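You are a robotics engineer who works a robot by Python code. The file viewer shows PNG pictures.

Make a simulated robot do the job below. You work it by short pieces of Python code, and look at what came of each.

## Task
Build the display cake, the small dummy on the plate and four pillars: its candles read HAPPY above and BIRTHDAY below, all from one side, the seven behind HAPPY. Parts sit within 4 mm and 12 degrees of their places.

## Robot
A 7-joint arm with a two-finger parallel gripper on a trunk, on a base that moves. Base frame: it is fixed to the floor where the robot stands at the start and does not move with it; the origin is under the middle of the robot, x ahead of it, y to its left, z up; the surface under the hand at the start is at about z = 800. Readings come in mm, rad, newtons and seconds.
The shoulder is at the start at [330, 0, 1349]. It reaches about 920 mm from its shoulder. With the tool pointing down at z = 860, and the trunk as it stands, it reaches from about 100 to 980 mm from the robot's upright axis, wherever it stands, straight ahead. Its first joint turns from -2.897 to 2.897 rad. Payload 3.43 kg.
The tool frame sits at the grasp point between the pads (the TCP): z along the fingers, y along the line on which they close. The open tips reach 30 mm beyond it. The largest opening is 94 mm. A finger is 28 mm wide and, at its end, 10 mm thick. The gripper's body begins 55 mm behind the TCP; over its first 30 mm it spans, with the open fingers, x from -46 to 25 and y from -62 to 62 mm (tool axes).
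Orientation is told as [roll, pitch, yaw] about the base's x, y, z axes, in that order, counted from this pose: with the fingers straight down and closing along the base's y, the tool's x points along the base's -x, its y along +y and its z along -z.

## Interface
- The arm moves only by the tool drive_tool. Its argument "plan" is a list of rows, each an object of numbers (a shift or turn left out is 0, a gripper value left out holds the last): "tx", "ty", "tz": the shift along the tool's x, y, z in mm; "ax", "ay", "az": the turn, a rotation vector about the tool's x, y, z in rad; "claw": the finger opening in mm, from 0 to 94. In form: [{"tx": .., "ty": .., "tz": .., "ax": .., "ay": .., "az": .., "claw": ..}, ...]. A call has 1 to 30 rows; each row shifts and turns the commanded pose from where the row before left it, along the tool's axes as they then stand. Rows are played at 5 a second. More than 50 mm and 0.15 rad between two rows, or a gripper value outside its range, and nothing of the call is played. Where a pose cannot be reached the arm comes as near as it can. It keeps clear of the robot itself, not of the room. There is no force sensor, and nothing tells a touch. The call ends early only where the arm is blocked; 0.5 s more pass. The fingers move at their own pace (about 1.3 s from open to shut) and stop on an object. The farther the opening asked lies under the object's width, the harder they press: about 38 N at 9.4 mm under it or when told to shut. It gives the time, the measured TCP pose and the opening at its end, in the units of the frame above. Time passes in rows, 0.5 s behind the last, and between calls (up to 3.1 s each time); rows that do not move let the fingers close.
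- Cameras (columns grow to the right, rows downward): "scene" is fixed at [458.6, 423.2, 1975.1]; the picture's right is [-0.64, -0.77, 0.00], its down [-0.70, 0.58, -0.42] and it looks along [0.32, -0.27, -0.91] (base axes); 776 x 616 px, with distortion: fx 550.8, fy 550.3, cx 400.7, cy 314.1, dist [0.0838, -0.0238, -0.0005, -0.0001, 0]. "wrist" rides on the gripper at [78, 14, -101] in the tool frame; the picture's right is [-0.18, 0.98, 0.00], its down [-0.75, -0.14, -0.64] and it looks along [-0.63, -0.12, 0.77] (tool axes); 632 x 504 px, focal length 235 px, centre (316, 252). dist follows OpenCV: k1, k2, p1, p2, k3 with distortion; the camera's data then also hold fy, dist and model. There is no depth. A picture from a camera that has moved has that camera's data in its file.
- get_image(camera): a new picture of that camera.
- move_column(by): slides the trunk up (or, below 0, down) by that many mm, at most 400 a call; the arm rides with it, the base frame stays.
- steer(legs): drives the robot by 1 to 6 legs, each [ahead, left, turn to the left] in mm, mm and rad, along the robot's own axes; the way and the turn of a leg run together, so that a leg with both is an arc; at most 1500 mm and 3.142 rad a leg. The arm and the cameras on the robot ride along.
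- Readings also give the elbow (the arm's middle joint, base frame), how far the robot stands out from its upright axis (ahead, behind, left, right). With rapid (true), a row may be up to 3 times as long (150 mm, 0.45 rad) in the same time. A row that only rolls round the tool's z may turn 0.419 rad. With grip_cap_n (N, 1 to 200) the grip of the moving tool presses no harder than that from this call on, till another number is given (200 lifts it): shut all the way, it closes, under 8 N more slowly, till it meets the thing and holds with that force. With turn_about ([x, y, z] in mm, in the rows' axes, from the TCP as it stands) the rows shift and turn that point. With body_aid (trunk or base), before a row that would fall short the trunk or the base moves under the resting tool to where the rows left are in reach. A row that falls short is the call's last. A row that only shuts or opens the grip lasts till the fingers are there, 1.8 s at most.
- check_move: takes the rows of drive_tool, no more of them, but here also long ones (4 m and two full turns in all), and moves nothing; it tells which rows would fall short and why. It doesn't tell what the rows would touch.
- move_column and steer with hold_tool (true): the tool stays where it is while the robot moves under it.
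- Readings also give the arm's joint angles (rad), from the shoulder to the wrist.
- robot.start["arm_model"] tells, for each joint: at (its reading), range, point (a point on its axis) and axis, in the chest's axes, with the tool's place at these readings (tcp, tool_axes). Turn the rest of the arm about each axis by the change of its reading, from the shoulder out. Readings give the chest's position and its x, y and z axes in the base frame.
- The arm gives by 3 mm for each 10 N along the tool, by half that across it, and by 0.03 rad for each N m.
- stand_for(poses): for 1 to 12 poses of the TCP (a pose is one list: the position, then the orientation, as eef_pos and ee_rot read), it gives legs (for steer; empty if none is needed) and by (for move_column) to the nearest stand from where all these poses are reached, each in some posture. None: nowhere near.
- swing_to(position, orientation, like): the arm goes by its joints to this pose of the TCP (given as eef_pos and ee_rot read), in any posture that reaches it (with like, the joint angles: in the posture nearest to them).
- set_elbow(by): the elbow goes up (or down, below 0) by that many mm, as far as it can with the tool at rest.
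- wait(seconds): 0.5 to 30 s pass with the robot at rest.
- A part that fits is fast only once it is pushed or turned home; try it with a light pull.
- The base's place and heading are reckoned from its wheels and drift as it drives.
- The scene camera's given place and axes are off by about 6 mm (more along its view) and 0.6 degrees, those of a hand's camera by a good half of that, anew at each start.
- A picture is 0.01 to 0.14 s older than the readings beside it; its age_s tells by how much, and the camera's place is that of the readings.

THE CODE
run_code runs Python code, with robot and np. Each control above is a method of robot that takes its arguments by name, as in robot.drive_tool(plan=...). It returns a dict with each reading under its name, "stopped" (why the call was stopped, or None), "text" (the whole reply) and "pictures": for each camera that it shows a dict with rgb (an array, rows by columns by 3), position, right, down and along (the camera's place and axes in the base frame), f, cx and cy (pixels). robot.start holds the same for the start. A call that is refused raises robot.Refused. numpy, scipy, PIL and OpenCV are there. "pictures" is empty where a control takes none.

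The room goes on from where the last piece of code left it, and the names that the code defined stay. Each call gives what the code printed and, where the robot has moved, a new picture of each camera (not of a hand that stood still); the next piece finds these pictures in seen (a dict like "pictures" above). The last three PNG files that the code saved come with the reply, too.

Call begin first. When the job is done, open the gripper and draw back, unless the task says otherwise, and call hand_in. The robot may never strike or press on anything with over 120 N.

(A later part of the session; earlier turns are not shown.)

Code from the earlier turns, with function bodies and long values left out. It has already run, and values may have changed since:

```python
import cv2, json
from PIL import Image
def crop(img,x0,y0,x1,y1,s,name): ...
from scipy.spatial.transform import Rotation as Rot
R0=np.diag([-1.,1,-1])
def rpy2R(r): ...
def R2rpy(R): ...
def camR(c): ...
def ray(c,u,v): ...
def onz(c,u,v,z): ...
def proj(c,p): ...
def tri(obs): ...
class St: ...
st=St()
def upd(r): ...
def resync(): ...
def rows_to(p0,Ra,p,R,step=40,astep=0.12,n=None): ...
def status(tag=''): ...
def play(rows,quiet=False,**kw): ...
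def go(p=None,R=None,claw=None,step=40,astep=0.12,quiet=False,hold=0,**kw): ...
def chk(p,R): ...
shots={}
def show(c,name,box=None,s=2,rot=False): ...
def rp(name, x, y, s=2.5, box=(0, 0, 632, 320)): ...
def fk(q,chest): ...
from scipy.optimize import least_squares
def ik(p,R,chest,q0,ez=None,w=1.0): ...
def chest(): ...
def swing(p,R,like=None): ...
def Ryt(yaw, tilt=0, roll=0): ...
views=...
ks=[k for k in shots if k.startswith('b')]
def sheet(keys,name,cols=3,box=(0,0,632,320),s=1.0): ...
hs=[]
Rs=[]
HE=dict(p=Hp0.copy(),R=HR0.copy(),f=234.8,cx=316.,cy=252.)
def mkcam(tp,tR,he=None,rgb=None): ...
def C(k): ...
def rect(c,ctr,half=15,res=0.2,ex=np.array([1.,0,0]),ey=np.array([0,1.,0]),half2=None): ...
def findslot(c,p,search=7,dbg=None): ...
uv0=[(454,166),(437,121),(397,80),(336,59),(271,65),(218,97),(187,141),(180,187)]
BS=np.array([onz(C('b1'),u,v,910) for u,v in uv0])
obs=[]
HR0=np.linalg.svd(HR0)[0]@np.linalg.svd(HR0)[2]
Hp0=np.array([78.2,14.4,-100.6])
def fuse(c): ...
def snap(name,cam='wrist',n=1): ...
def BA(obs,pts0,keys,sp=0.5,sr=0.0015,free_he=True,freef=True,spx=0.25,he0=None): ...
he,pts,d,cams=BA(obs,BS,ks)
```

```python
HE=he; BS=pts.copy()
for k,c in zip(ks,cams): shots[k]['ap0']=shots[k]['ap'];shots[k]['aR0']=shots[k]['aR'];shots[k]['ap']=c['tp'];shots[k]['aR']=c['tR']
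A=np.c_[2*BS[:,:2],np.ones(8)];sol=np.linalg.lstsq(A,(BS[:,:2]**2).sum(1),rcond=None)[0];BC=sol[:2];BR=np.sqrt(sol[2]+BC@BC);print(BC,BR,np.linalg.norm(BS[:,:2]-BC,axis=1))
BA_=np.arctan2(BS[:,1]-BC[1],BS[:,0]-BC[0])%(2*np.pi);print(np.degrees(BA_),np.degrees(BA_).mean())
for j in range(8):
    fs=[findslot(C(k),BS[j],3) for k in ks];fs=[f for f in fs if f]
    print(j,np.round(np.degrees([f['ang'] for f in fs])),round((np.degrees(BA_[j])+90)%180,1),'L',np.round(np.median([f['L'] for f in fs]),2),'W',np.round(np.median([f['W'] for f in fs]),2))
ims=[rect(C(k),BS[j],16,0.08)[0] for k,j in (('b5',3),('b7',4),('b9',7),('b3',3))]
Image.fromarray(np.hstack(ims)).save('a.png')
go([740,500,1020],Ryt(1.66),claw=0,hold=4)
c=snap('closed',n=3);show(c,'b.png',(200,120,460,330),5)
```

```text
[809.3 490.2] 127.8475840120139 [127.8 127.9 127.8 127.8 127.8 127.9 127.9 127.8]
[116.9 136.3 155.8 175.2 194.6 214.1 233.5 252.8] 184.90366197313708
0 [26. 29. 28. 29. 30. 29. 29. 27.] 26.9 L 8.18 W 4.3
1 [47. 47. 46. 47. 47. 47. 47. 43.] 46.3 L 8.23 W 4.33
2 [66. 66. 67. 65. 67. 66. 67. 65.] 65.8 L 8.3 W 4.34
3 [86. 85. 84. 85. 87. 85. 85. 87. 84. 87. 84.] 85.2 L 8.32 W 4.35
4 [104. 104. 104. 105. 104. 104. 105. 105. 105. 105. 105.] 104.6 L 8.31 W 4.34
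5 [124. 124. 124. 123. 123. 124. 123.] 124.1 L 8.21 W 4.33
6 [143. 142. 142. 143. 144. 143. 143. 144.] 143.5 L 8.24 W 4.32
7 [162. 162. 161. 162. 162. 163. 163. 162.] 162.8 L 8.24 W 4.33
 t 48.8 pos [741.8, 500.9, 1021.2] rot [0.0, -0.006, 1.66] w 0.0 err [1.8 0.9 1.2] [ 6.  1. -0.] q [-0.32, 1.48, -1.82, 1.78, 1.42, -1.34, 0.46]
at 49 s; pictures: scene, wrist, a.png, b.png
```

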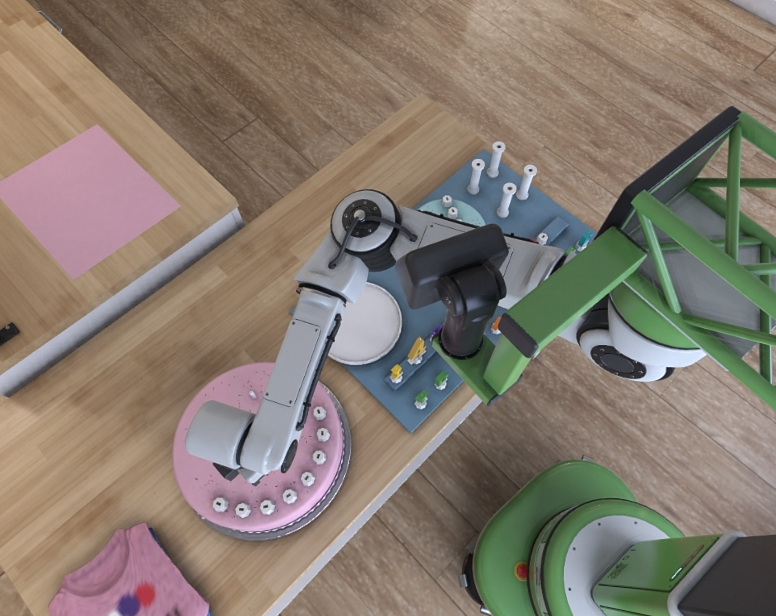

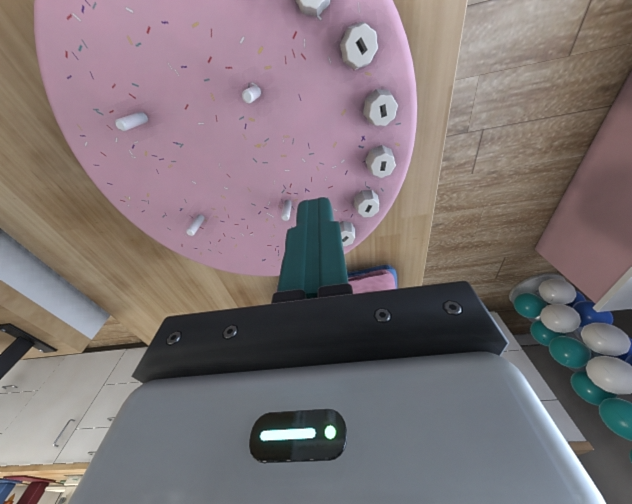

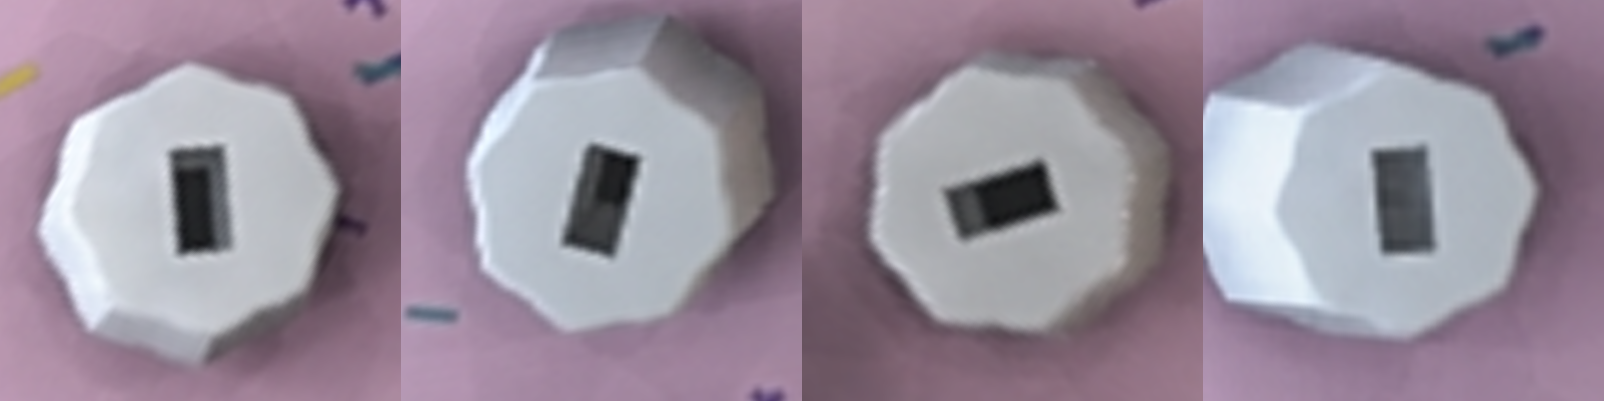

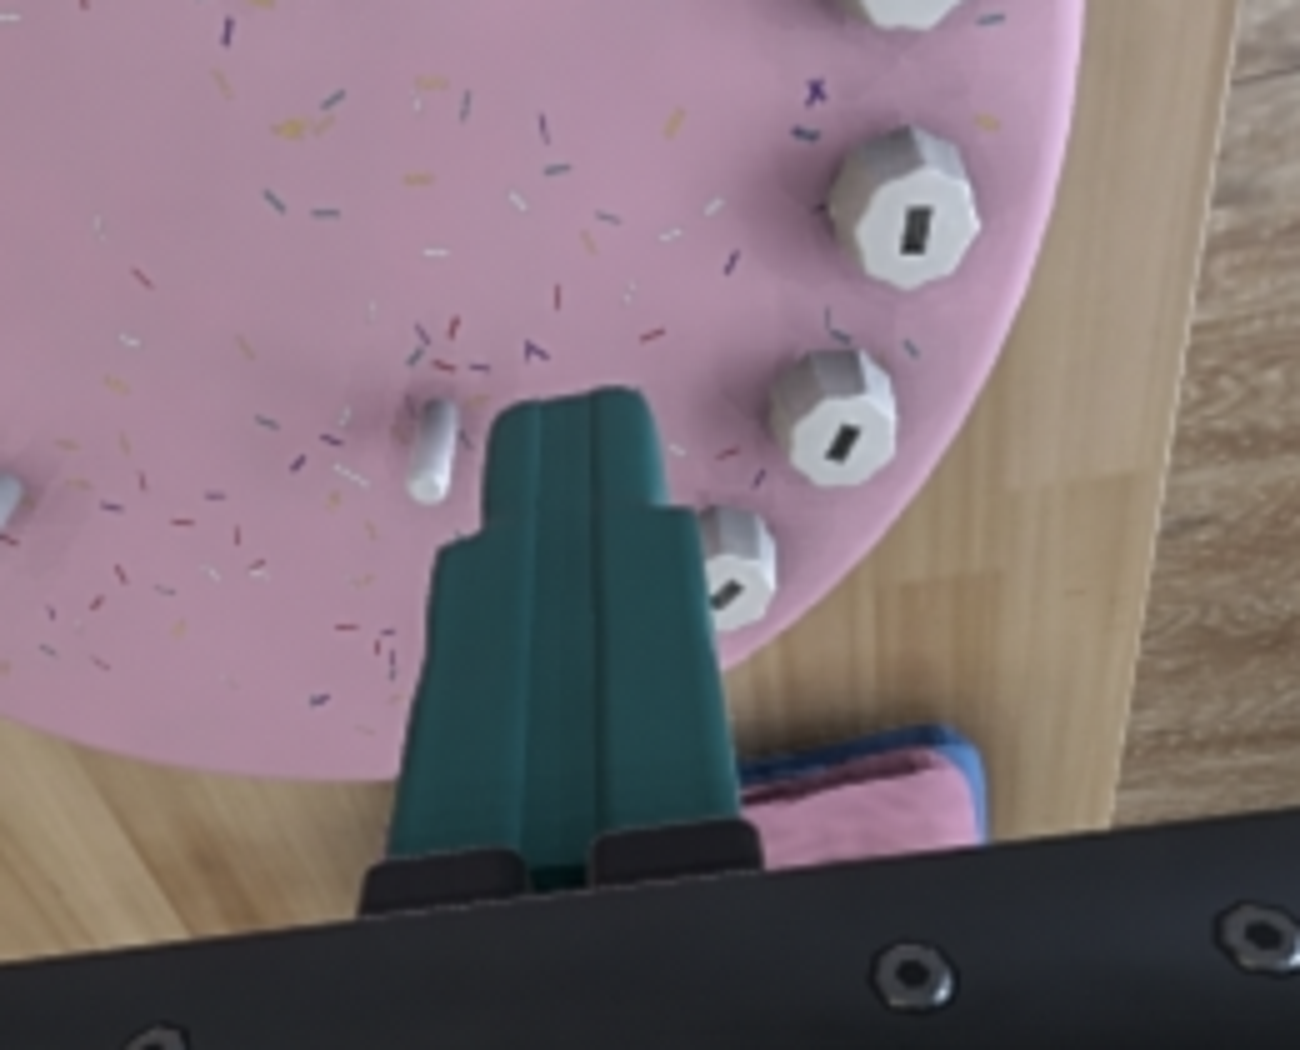

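```python
go([800,350,1040],Ryt(1.0),claw=94)
views=[('p1',[900,170,990],0.2,0,0),('p2',[900,150,930],1.66,-0.3,0),('d1',[930,-120,1000],1.3,0,0),('d2',[900,-130,990],0.2,0,0),('d3',[950,-150,1000],-1.0,0,0),('d4',[930,-110,980],-1.9,-0.3,0)]
for n,p,y,t,ro in views:
    R=Ryt(y,t,ro); tx=chk(p,R)
    if 'every row' not in tx: print(n,tx); continue
    if n=='d1': go([900,150,1010],quiet=True)
    go(p,R,hold=2); snap(n,n=2)
sheet([v[0] for v in views if v[0] in shots],'a.png',2,s=1.25)
```

```text
t 50.5 pos [800.7, 350.7, 1039.8] rot [0.005, -0.003, 0.995] w 93.7 err [ 0.7  0.7 -0.2] [ 5.  3. -5.] q [0.12, 1.5, -1.83, 2.12, 1.38, -1.38, 1.04] 
 t 52.5 pos [900.4, 170.1, 988.6] rot [0.0, 0.005, 0.2] w 93.7 err [ 0.4  0.1 -1.4] [-1.  5.  0.] q [0.58, 1.44, -1.95, 2.12, 1.26, -1.32, 1.4] 
 t 55.6 pos [900.5, 149.8, 929.2] rot [0.001, -0.3, 1.661] w 93.7 err [ 0.5 -0.2 -0.8] [-0.  1.  1.] q [0.68, 1.49, -2.2, 2.06, 1.23, -0.77, -0.19] 
 t 58.4 pos [928.3, -121.2, 1001.2] rot [0.001, -0.003, 1.296] w 93.7 err [-1.7 -1.2  1.2] [ 3.  0. -4.] q [1.03, 1.8, -2.21, 2.04, 1.5, -0.9, -0.34] 
 t 61.1 pos [901.2, -131.3, 990.4] rot [0.001, -0.003, 0.197] w 93.7 err [ 1.2 -1.3  0.4] [ 2. -3. -3.] q [1.12, 1.75, -2.21, 2.11, 1.38, -0.93, 0.8] 
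 t 63.6 pos [949.0, -149.9, 999.4] rot [0.0, -0.002, -1.007] w 93.7 err [-1.   0.1 -0.6] [-2. -1. -7.] q [1.08, 1.7, -2.12, 1.93, 1.49, -1.01, 1.84] 
 t 65.8 pos [929.7, -110.1, 980.6] rot [-0.008, -0.301, -1.899] w 93.7 err [-0.3 -0.1  0.6] [ 2.  8. -1.] q [0.96, 1.56, -2.1, 1.98, 1.29, -1.4, 2.99]
at 66 s; pictures: scene, wrist, a.png
```

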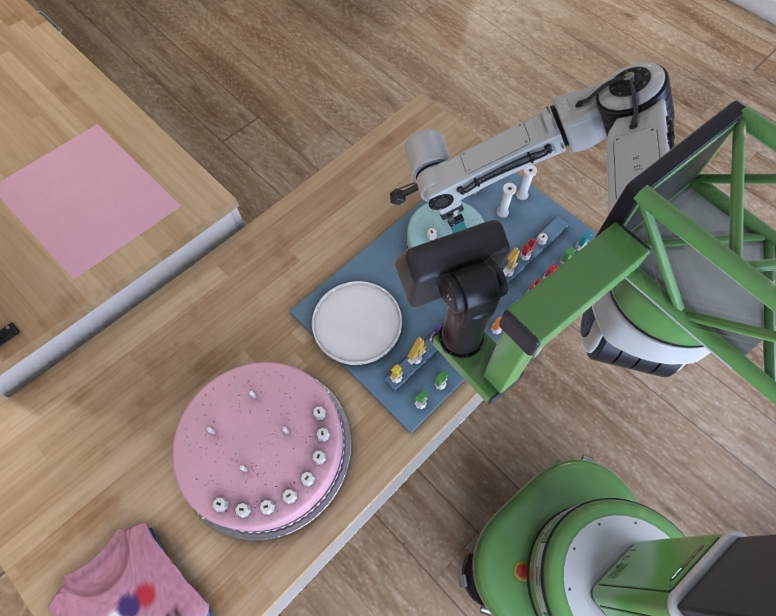

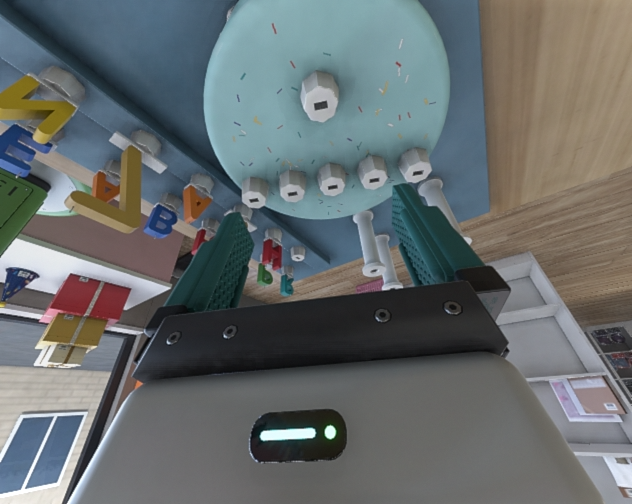

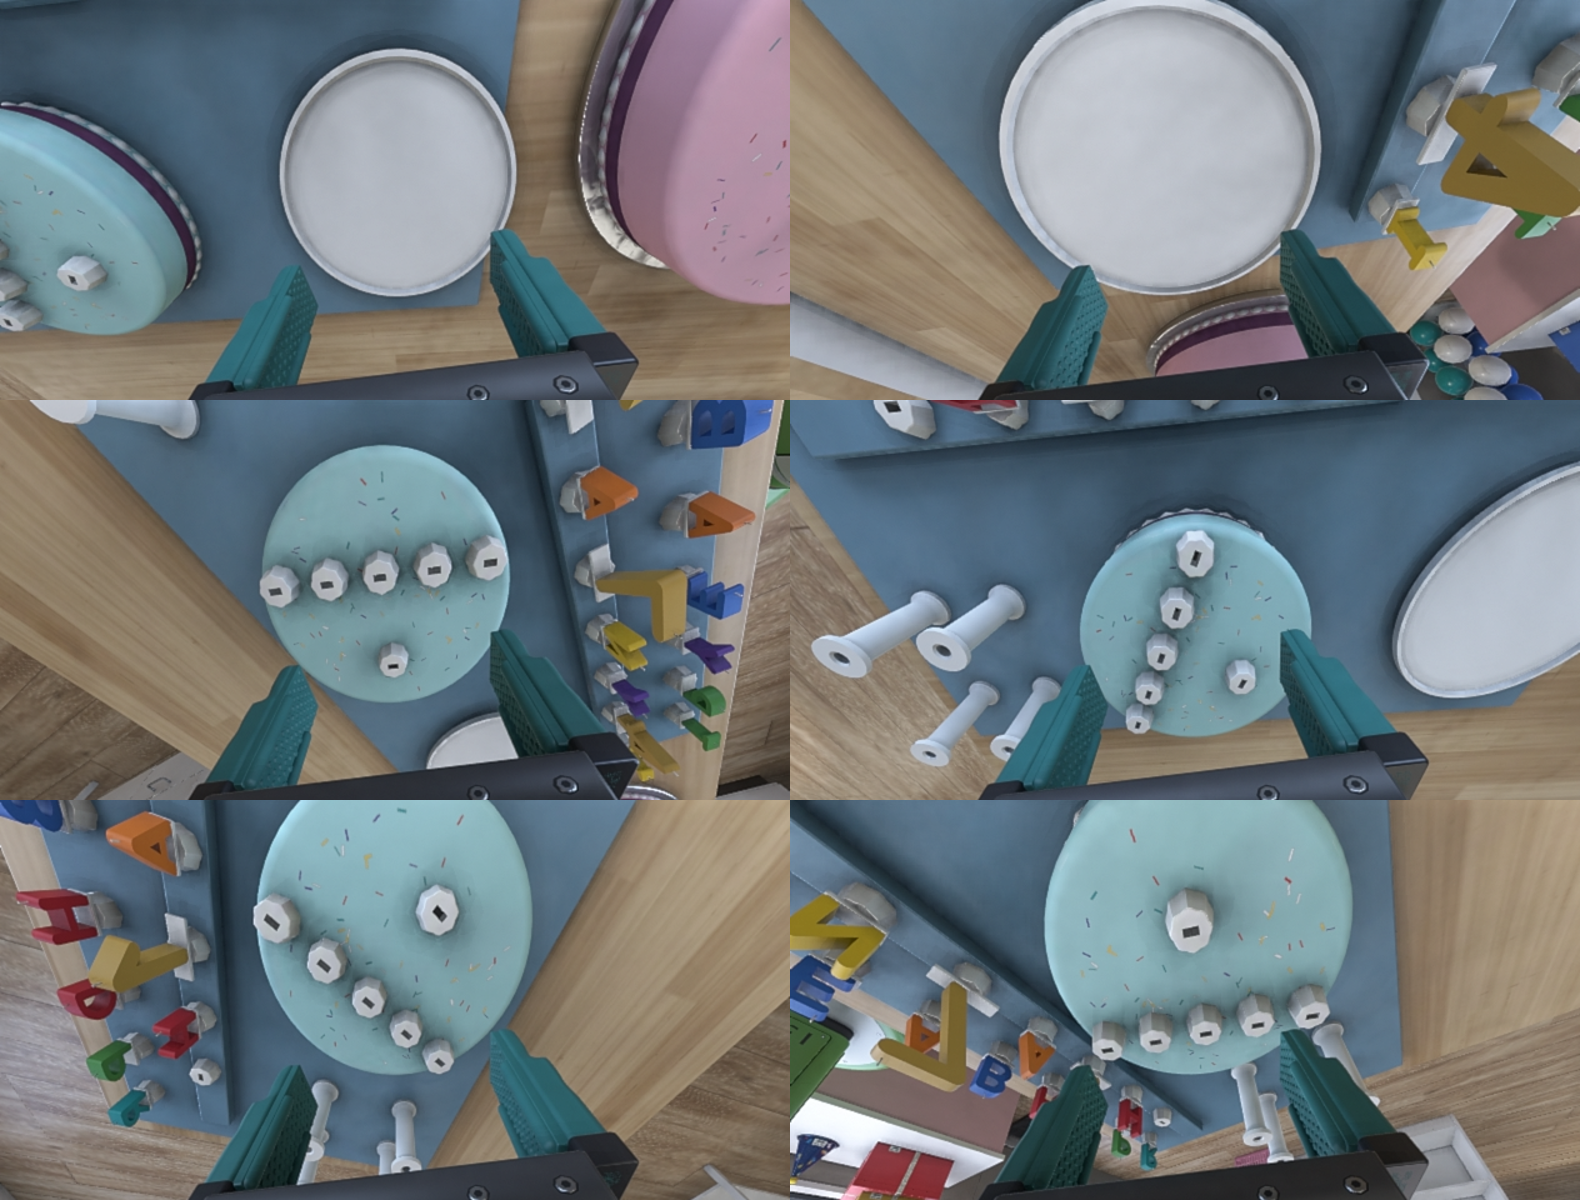

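```python
uv0=[(276/1.25,192/1.25),(327/1.25,185/1.25),(380/1.25,178/1.25),(434/1.25,171/1.25),(490/1.25,162/1.25),(394/1.25,265/1.25)]
DS=np.array([onz(C('d1'),u,v,896) for u,v in uv0])
dk=['d1','d2','d3','d4'];obs2=[]
for k in dk:
    for j,p in enumerate(DS):
        f=findslot(C(k),p,7)
        if f: obs2.append((k,j,f['uv']))
print(len(obs2))
_,DS,d,cams=BA(obs2,DS,dk,free_he=False,he0=HE);print(DS,d)
for k,c in zip(dk,cams): shots[k]['ap']=c['tp'];shots[k]['aR']=c['tR']
print(np.linalg.norm(np.diff(DS[:5],axis=0),axis=1),np.linalg.norm(DS[5]-DS[2]),np.degrees(np.arctan2(*(DS[0]-DS[4])[1::-1])))
# top views on metric grids
def gridimg(c,ctr,half,res,name=None,ex=np.array([0,-1.,0]),ey=np.array([-1.,0,0]),half2=None,step=10):
    im,X,Y=rect(c,ctr,half,res,ex,ey,half2); im=im.copy()
    for t in np.arange(-int(half//step)*step,half+1,step):
        i=int(round((t+half)/res)); im[:6 if t%50 else 14,max(i-1,0):i+1]=(255,0,0)
    h2=half2 or half
    for t in np.arange(-int(h2//step)*step,h2+1,step):
        i=int(round((t+h2)/res)); im[max(i-1,0):i+1,:6 if t%50 else 14]=(255,0,0)
    if name: Image.fromarray(im).save(name)
    return im
Image.fromarray(np.hstack([gridimg(C(k),[915,170,818],120,0.3) for k in ('p1','p2')])).save('a.png')
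Image.fromarray(np.hstack([gridimg(C(k),[945,-130,874],120,0.3) for k in ('d1','d2')])).save('b.png')
show(shots['p2'],'c.png',(150,0,450,250),4)
```

```text
24
rms px 0.053 he [-0.0, -0.0, 0.0, -0.0, -0.0, -0.0, 0.0, 0.0, -0.0] sd [0.0, 0.0, 0.0, 0.0, 0.0, 0.0, 0.0, 0.0, 0.0, 0.44, 0.38, 0.72]
[[ 995.7 -172.3  894.2]
 [ 961.7 -160.4  894.2]
 [ 927.7 -148.6  894.3]
 [ 893.8 -136.8  894.4]
 [ 859.9 -125.   894.5]
 [ 950.1  -84.5  894.1]] [[ 0.8  0.1 -0.1  0.2 -0.5 -0.6]
 [-0.8  0.1  0.1  0.   0.2  0.1]
 [ 0.4 -0.3  0.1 -0.2 -0.3  0. ]
 [-0.4 -0.  -0.   0.   0.4  0.5]]
[36.  35.9 35.9 35.9] 67.8751924100719 -19.20950972595327
at 66 s; pictures: a.png, b.png, c.png
```

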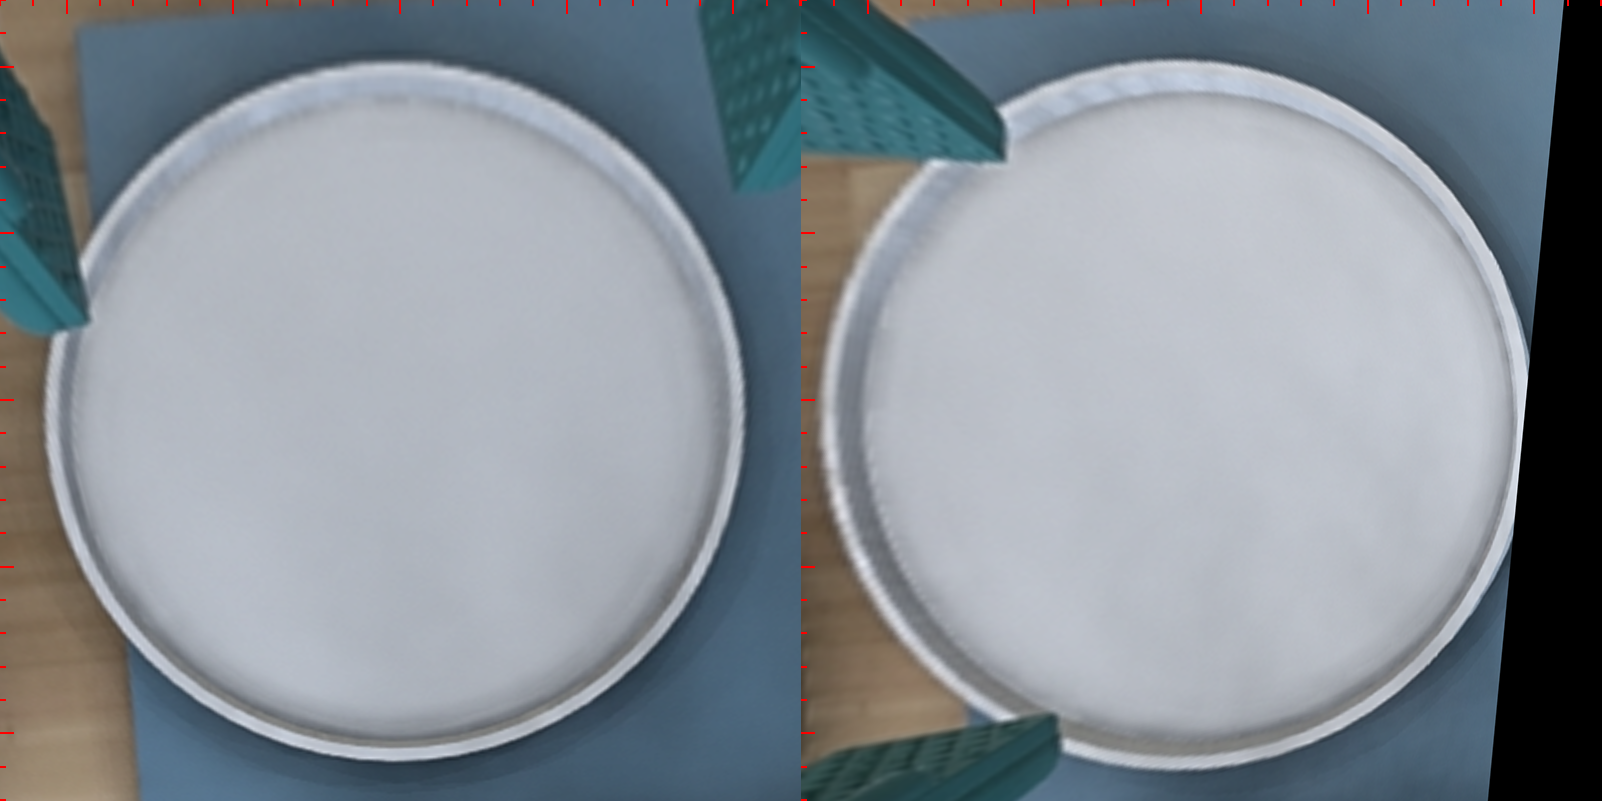

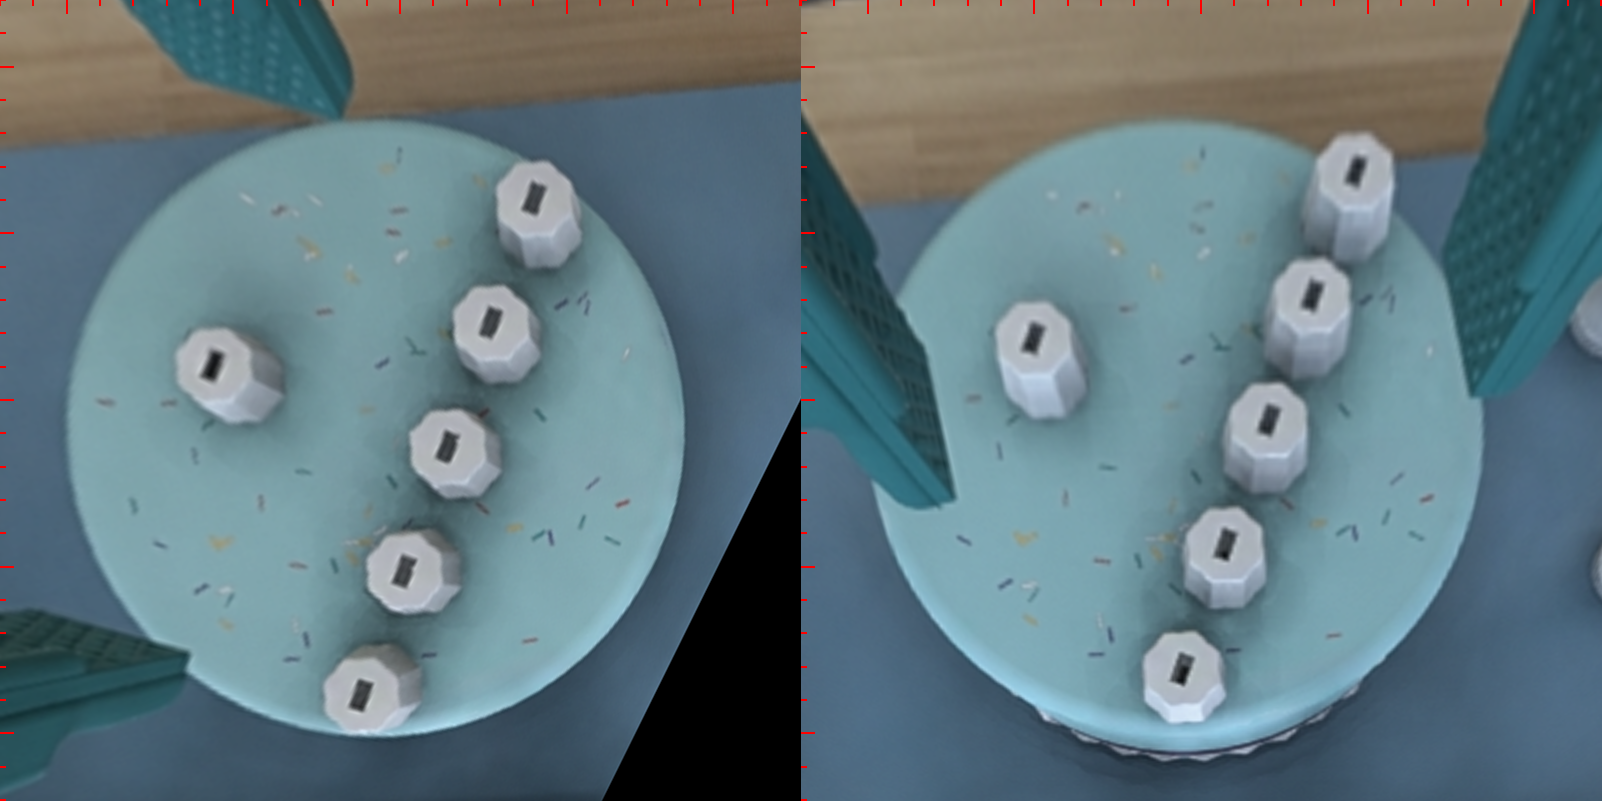

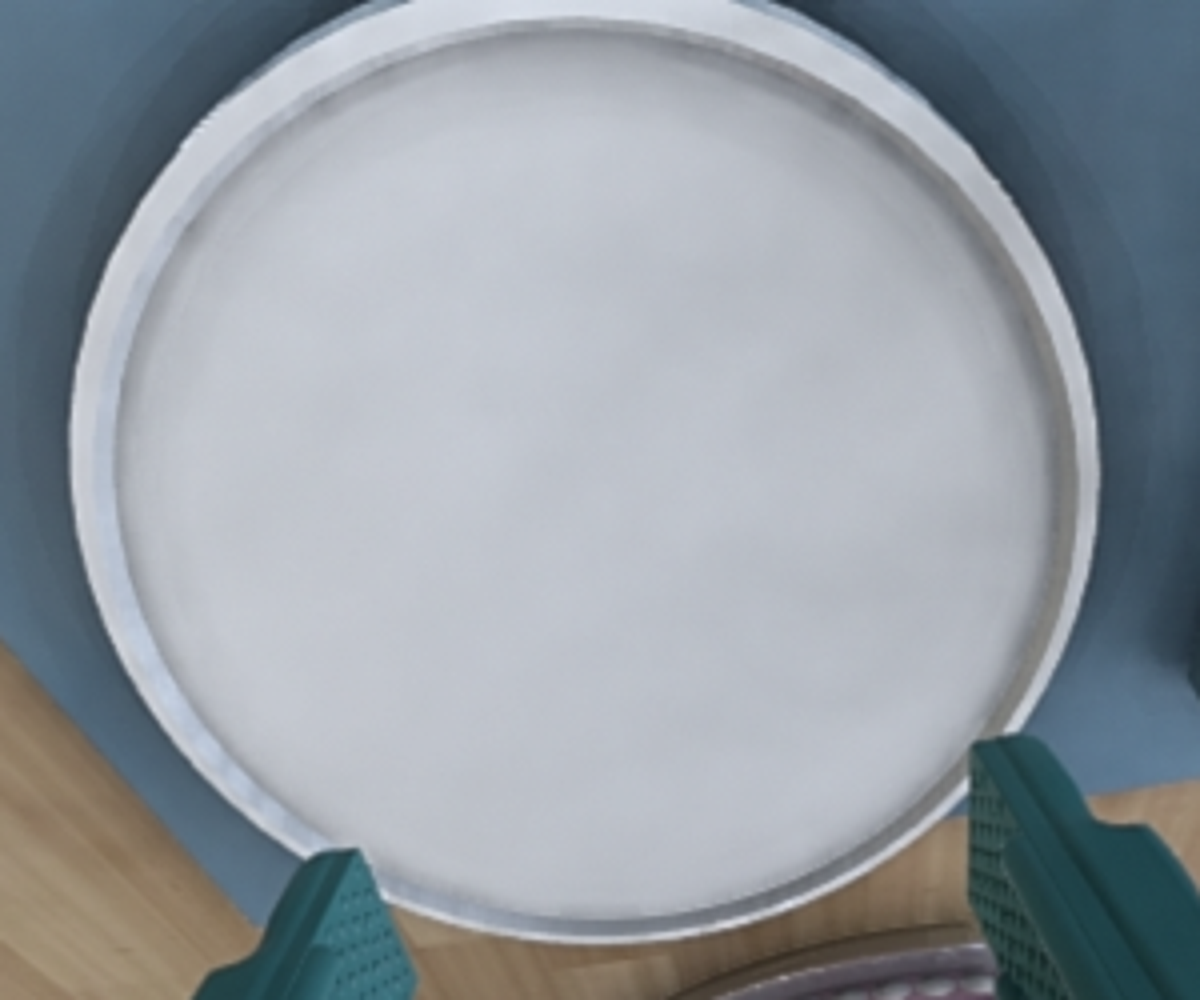

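```python
go([900,-150,1020],Ryt(0.28),quiet=True)
views=[('r1',[790,-310,990],0.28,0,0),('r2',[780,-170,990],0.28,0,0),('r3',[770,-30,990],0.28,0,0),('r4',[760,130,990],0.28,0,0),('r5',[720,190,985],1.66,0,0),('r6',[735,10,985],1.66,0,0),('r7',[745,-170,985],1.66,0,0),('r8',[755,-300,985],1.66,0,0)]
for n,p,y,t,ro in views:
    R=Ryt(y,t,ro); tx=chk(p,R)
    if 'every row' not in tx: print(n,tx); continue
    go(p,R,hold=2); print(st.r['elbow']); snap(n,n=2)
sheet([v[0] for v in views if v[0] in shots],'a.png',2,s=1.2)
```

```text
t 71.5 pos [788.2, -310.4, 990.4] rot [-0.003, -0.001, 0.278] w 93.7 err [-1.8 -0.4  0.4] [-3. -2. -2.] q [1.56, 1.8, -2.23, 2.09, 1.43, -0.89, 0.23] 
[520.4, -342.6, 1406.0]
 t 72.8 pos [780.6, -170.3, 990.4] rot [-0.005, 0.001, 0.278] w 93.7 err [ 0.6 -0.3  0.4] [-5. -0. -2.] q [1.48, 1.72, -2.24, 2.4, 1.13, -1.02, 0.72] 
[547.1, -340.4, 1382.1]
 t 74.7 pos [768.8, -29.5, 990.6] rot [0.0, 0.005, 0.277] w 93.7 err [-1.2  0.5  0.6] [-1.  5. -3.] q [1.01, 1.86, -2.47, 2.56, 0.92, -0.86, 1.38] 
[697.9, -273.3, 1428.0]
r4 would fall short: row 2 (row 2: joint 3, 4 at its end (1 is at the shoulder); short by 7.0 mm and 0.017 rad; another posture of the arm reaches the last pose; with body_aid the robot looks for a place from which the rows are in reach)
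r5 would fall short: row 1, 2, 3 (row 1: joint 3, 4 at its end (1 is at the shoulder); short by 11.0 mm and 0.07 rad; another posture of the arm reaches the last pose; with body_aid the robot looks for a place from which the rows are in reach)
r6 would fall short: row 2, 3, 5, 7, 9 (row 2: joint 3, 4 at its end (1 is at the shoulder); short by 2.0 mm and 0.07 rad; another posture of the arm reaches the last pose; with body_aid the robot looks for a place from which the rows are in reach)
 t 77.6 pos [744.3, -170.2, 984.6] rot [0.003, -0.003, 1.657] w 93.7 err [-0.7 -0.2 -0.4] [ 3.  3. -3.] q [1.52, 1.77, -2.33, 2.47, 1.06, -0.96, -0.63] 
[530.2, -340.2, 1396.7]
 t 78.9 pos [755.6, -299.8, 985.2] rot [0.003, -0.003, 1.655] w 93.7 err [0.6 0.2 0.2] [ 3.  3. -5.] q [1.66, 1.77, -2.22, 2.18, 1.35, -0.93, -1.13] 
[485.9, -344.3, 1395.9]
at 79 s; pictures: scene, wrist, a.png
```

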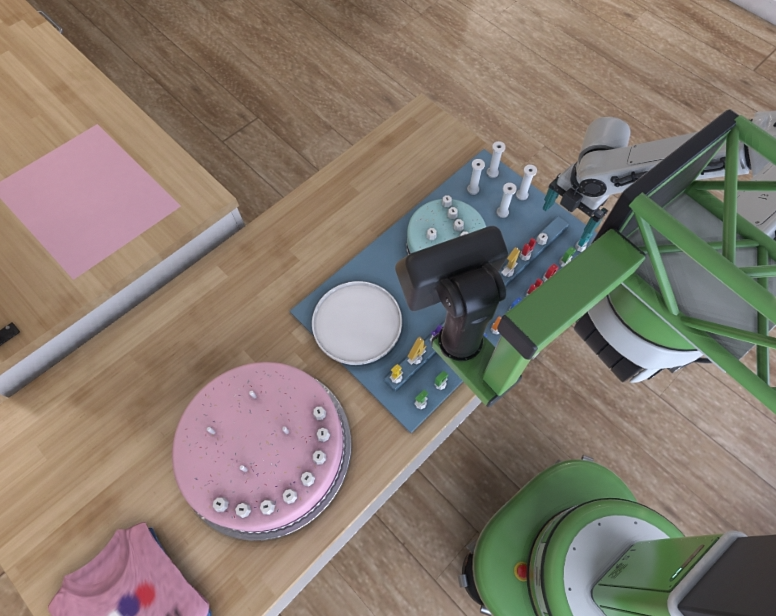

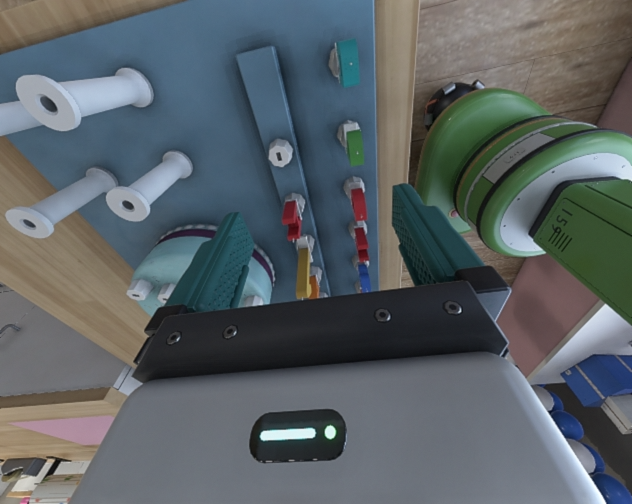

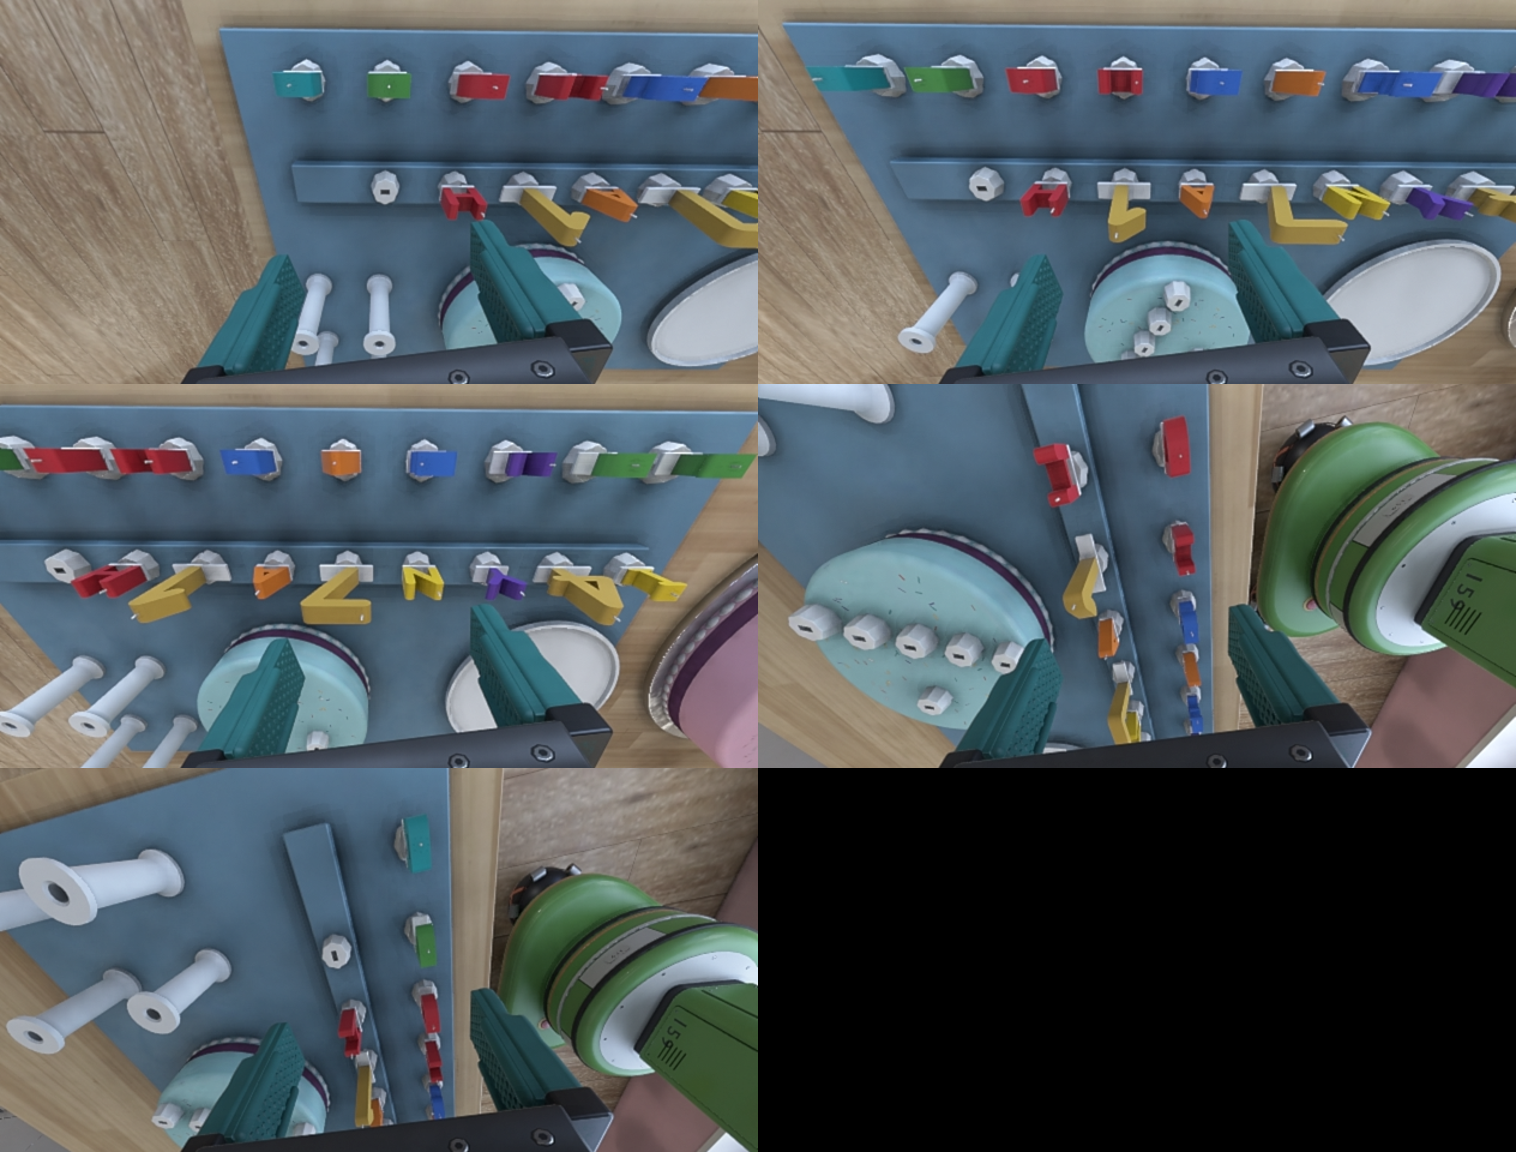

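```python
ob=[]
for k in ('r1','r2','r8'):
    f=findslot(C(k),[793,-304,843],7); print(k,f); ob.append((C(k),*f['uv']))
E0,_=tri(ob);print(E0,_)
go([860,-200,1060],Ryt(1.0))
r=robot.steer(legs=[[-95,65,0]]);upd(r);resync()
r=robot.move_column(by=40);upd(r);resync();print(r['text'])
```

```text
r1 {'p': array([ 790.3, -306.3,  843. ]), 'uv': array([320.7, 159.6]), 'ang': np.float64(1.6381124189324714), 'L': np.float64(7.997974728419301), 'W': np.float64(4.107933933775632), 'area': np.float64(30.99946127946128)}
r2 {'p': array([ 791.6, -304.1,  843. ]), 'uv': array([186.2, 156.7]), 'ang': np.float64(1.6348374645974295), 'L': np.float64(8.105660891921875), 'W': np.float64(4.191178903311529), 'area': np.float64(32.201709682722345)}
r8 {'p': array([ 792.1, -306.5,  843. ]), 'uv': array([278.6, 156.2]), 'ang': np.float64(1.6445022561565952), 'L': np.float64(8.20890977472021), 'W': np.float64(4.308835540081986), 'area': np.float64(33.5940508533612)}
[ 792.3 -305.8  839.6] [array([0.2, 0.9]), array([-0.1, -0.5]), array([ 0.3, -0.3])]
 t 80.8 pos [860.2, -200.0, 1060.9] rot [0.002, 0.002, 0.997] w 93.7 err [0.2 0.  0.9] [-1.  3. -3.] q [1.4, 1.78, -1.99, 2.2, 1.5, -1.11, -0.23] 
time_s: 83.5
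eef_pos: [764.4, -134.6, 1100.1]
ee_rot: [0.002, 0.002, 0.999]
width: 93.7
joint angles: [1.403, 1.791, -1.986, 2.203, 1.508, -1.11, -0.232]
elbow: [480.9, -264.2, 1458.1]
trunk travel left (down, up): [-586.0, 24.0]
robot x, y, heading: [59.2, 88.4, 0.002]
stands out: [767.0, 450.0, 344.0, 435.0]
chest position: [387.8, 89.5, 1388.5]
chest axes: [[1.0, -0.0009, -0.0001], [0.0009, 1.0, 0.0001], [0.0001, -0.0001, 1.0]]
at 83 s; pictures: scene, wrist
```

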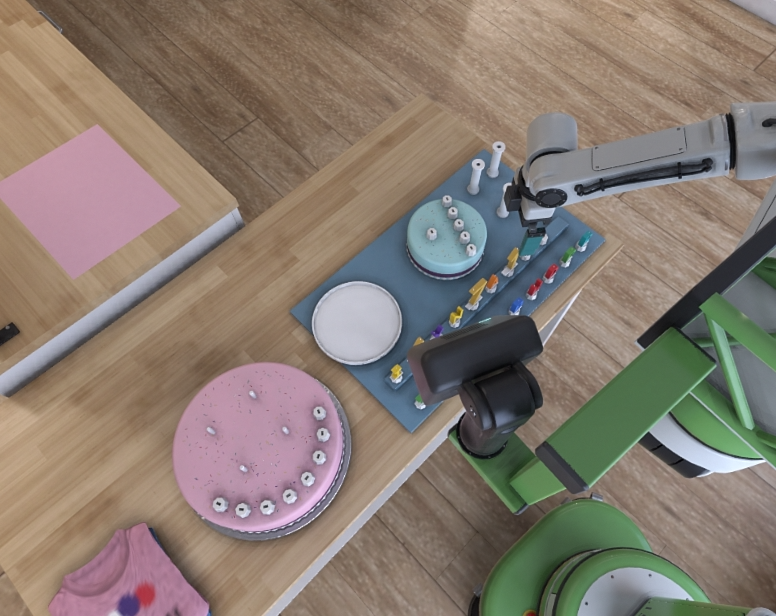

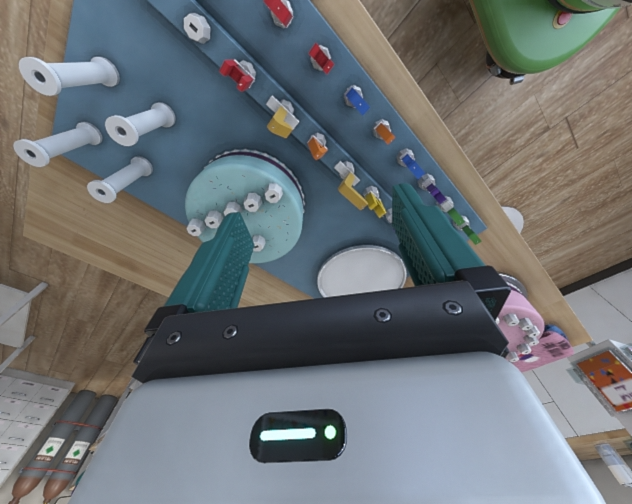

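```python
def tour(views,n=2):
    for nm,p,y,t,ro in views:
        R=Ryt(y,t,ro); tx=chk(p,R)
        if 'every row' not in tx: print(nm,tx); continue
        go(p,R,hold=2,quiet=True); snap(nm,n=n); print(nm,np.round(st.r['joint angles'],2).tolist(),st.r['elbow'],st.mp-st.p)
views=[('t1',[790,-310,990],0.28,0,0),('f1',[725,-310,950],0.27,-0.4,0),('f2',[715,-170,950],0.27,-0.4,0),('t2',[780,-170,990],0.28,0,0),('t3',[770,-30,990],0.28,0,0),('f3',[715,-30,960],0.27,-0.35,0),('f4',[705,130,960],0.27,-0.35,0),('t4',[760,130,990],0.28,0,0)]
tour(views)
sheet([v[0] for v in views if v[0] in shots],'a.png',2,s=1.2)
```

```text
t1 [1.38, 1.55, -2.1, 1.57, 1.55, -1.04, -0.08] [488.8, -268.4, 1360.4] [ 0.2 -0.8 -1.4]
f1 [1.75, 1.43, -2.14, 1.79, 1.35, -0.66, -0.17] [356.6, -274.1, 1314.2] [0.7 0.8 0.9]
f2 [1.84, 1.28, -2.22, 2.14, 0.82, -0.84, 0.3] [323.5, -258.2, 1265.9] [ 0.3  1.4 -0.1]
t2 [1.41, 1.46, -2.05, 1.97, 1.26, -1.18, 0.36] [477.4, -269.5, 1332.1] [ 0.1  0.3 -0.7]
t3 [1.28, 1.39, -2.07, 2.2, 1.11, -1.29, 0.75] [524.7, -247.1, 1302.0] [-0.6 -0.4  1.1]
f3 [1.64, 1.23, -2.35, 2.34, 0.52, -1.05, 0.77] [390.2, -253.6, 1244.4] [1.5 0.5 0.6]
f4 [1.37, 0.94, -2.39, 2.42, 0.28, -1.44, 1.04] [467.6, -181.7, 1149.9] [0.3 1.5 0.7]
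t4 [1.05, 0.96, -1.9, 2.25, 0.9, -1.72, 0.97] [569.7, -149.4, 1168.3] [ 0.1 -0.2  1.6]
at 95 s; pictures: scene, wrist, a.png
```

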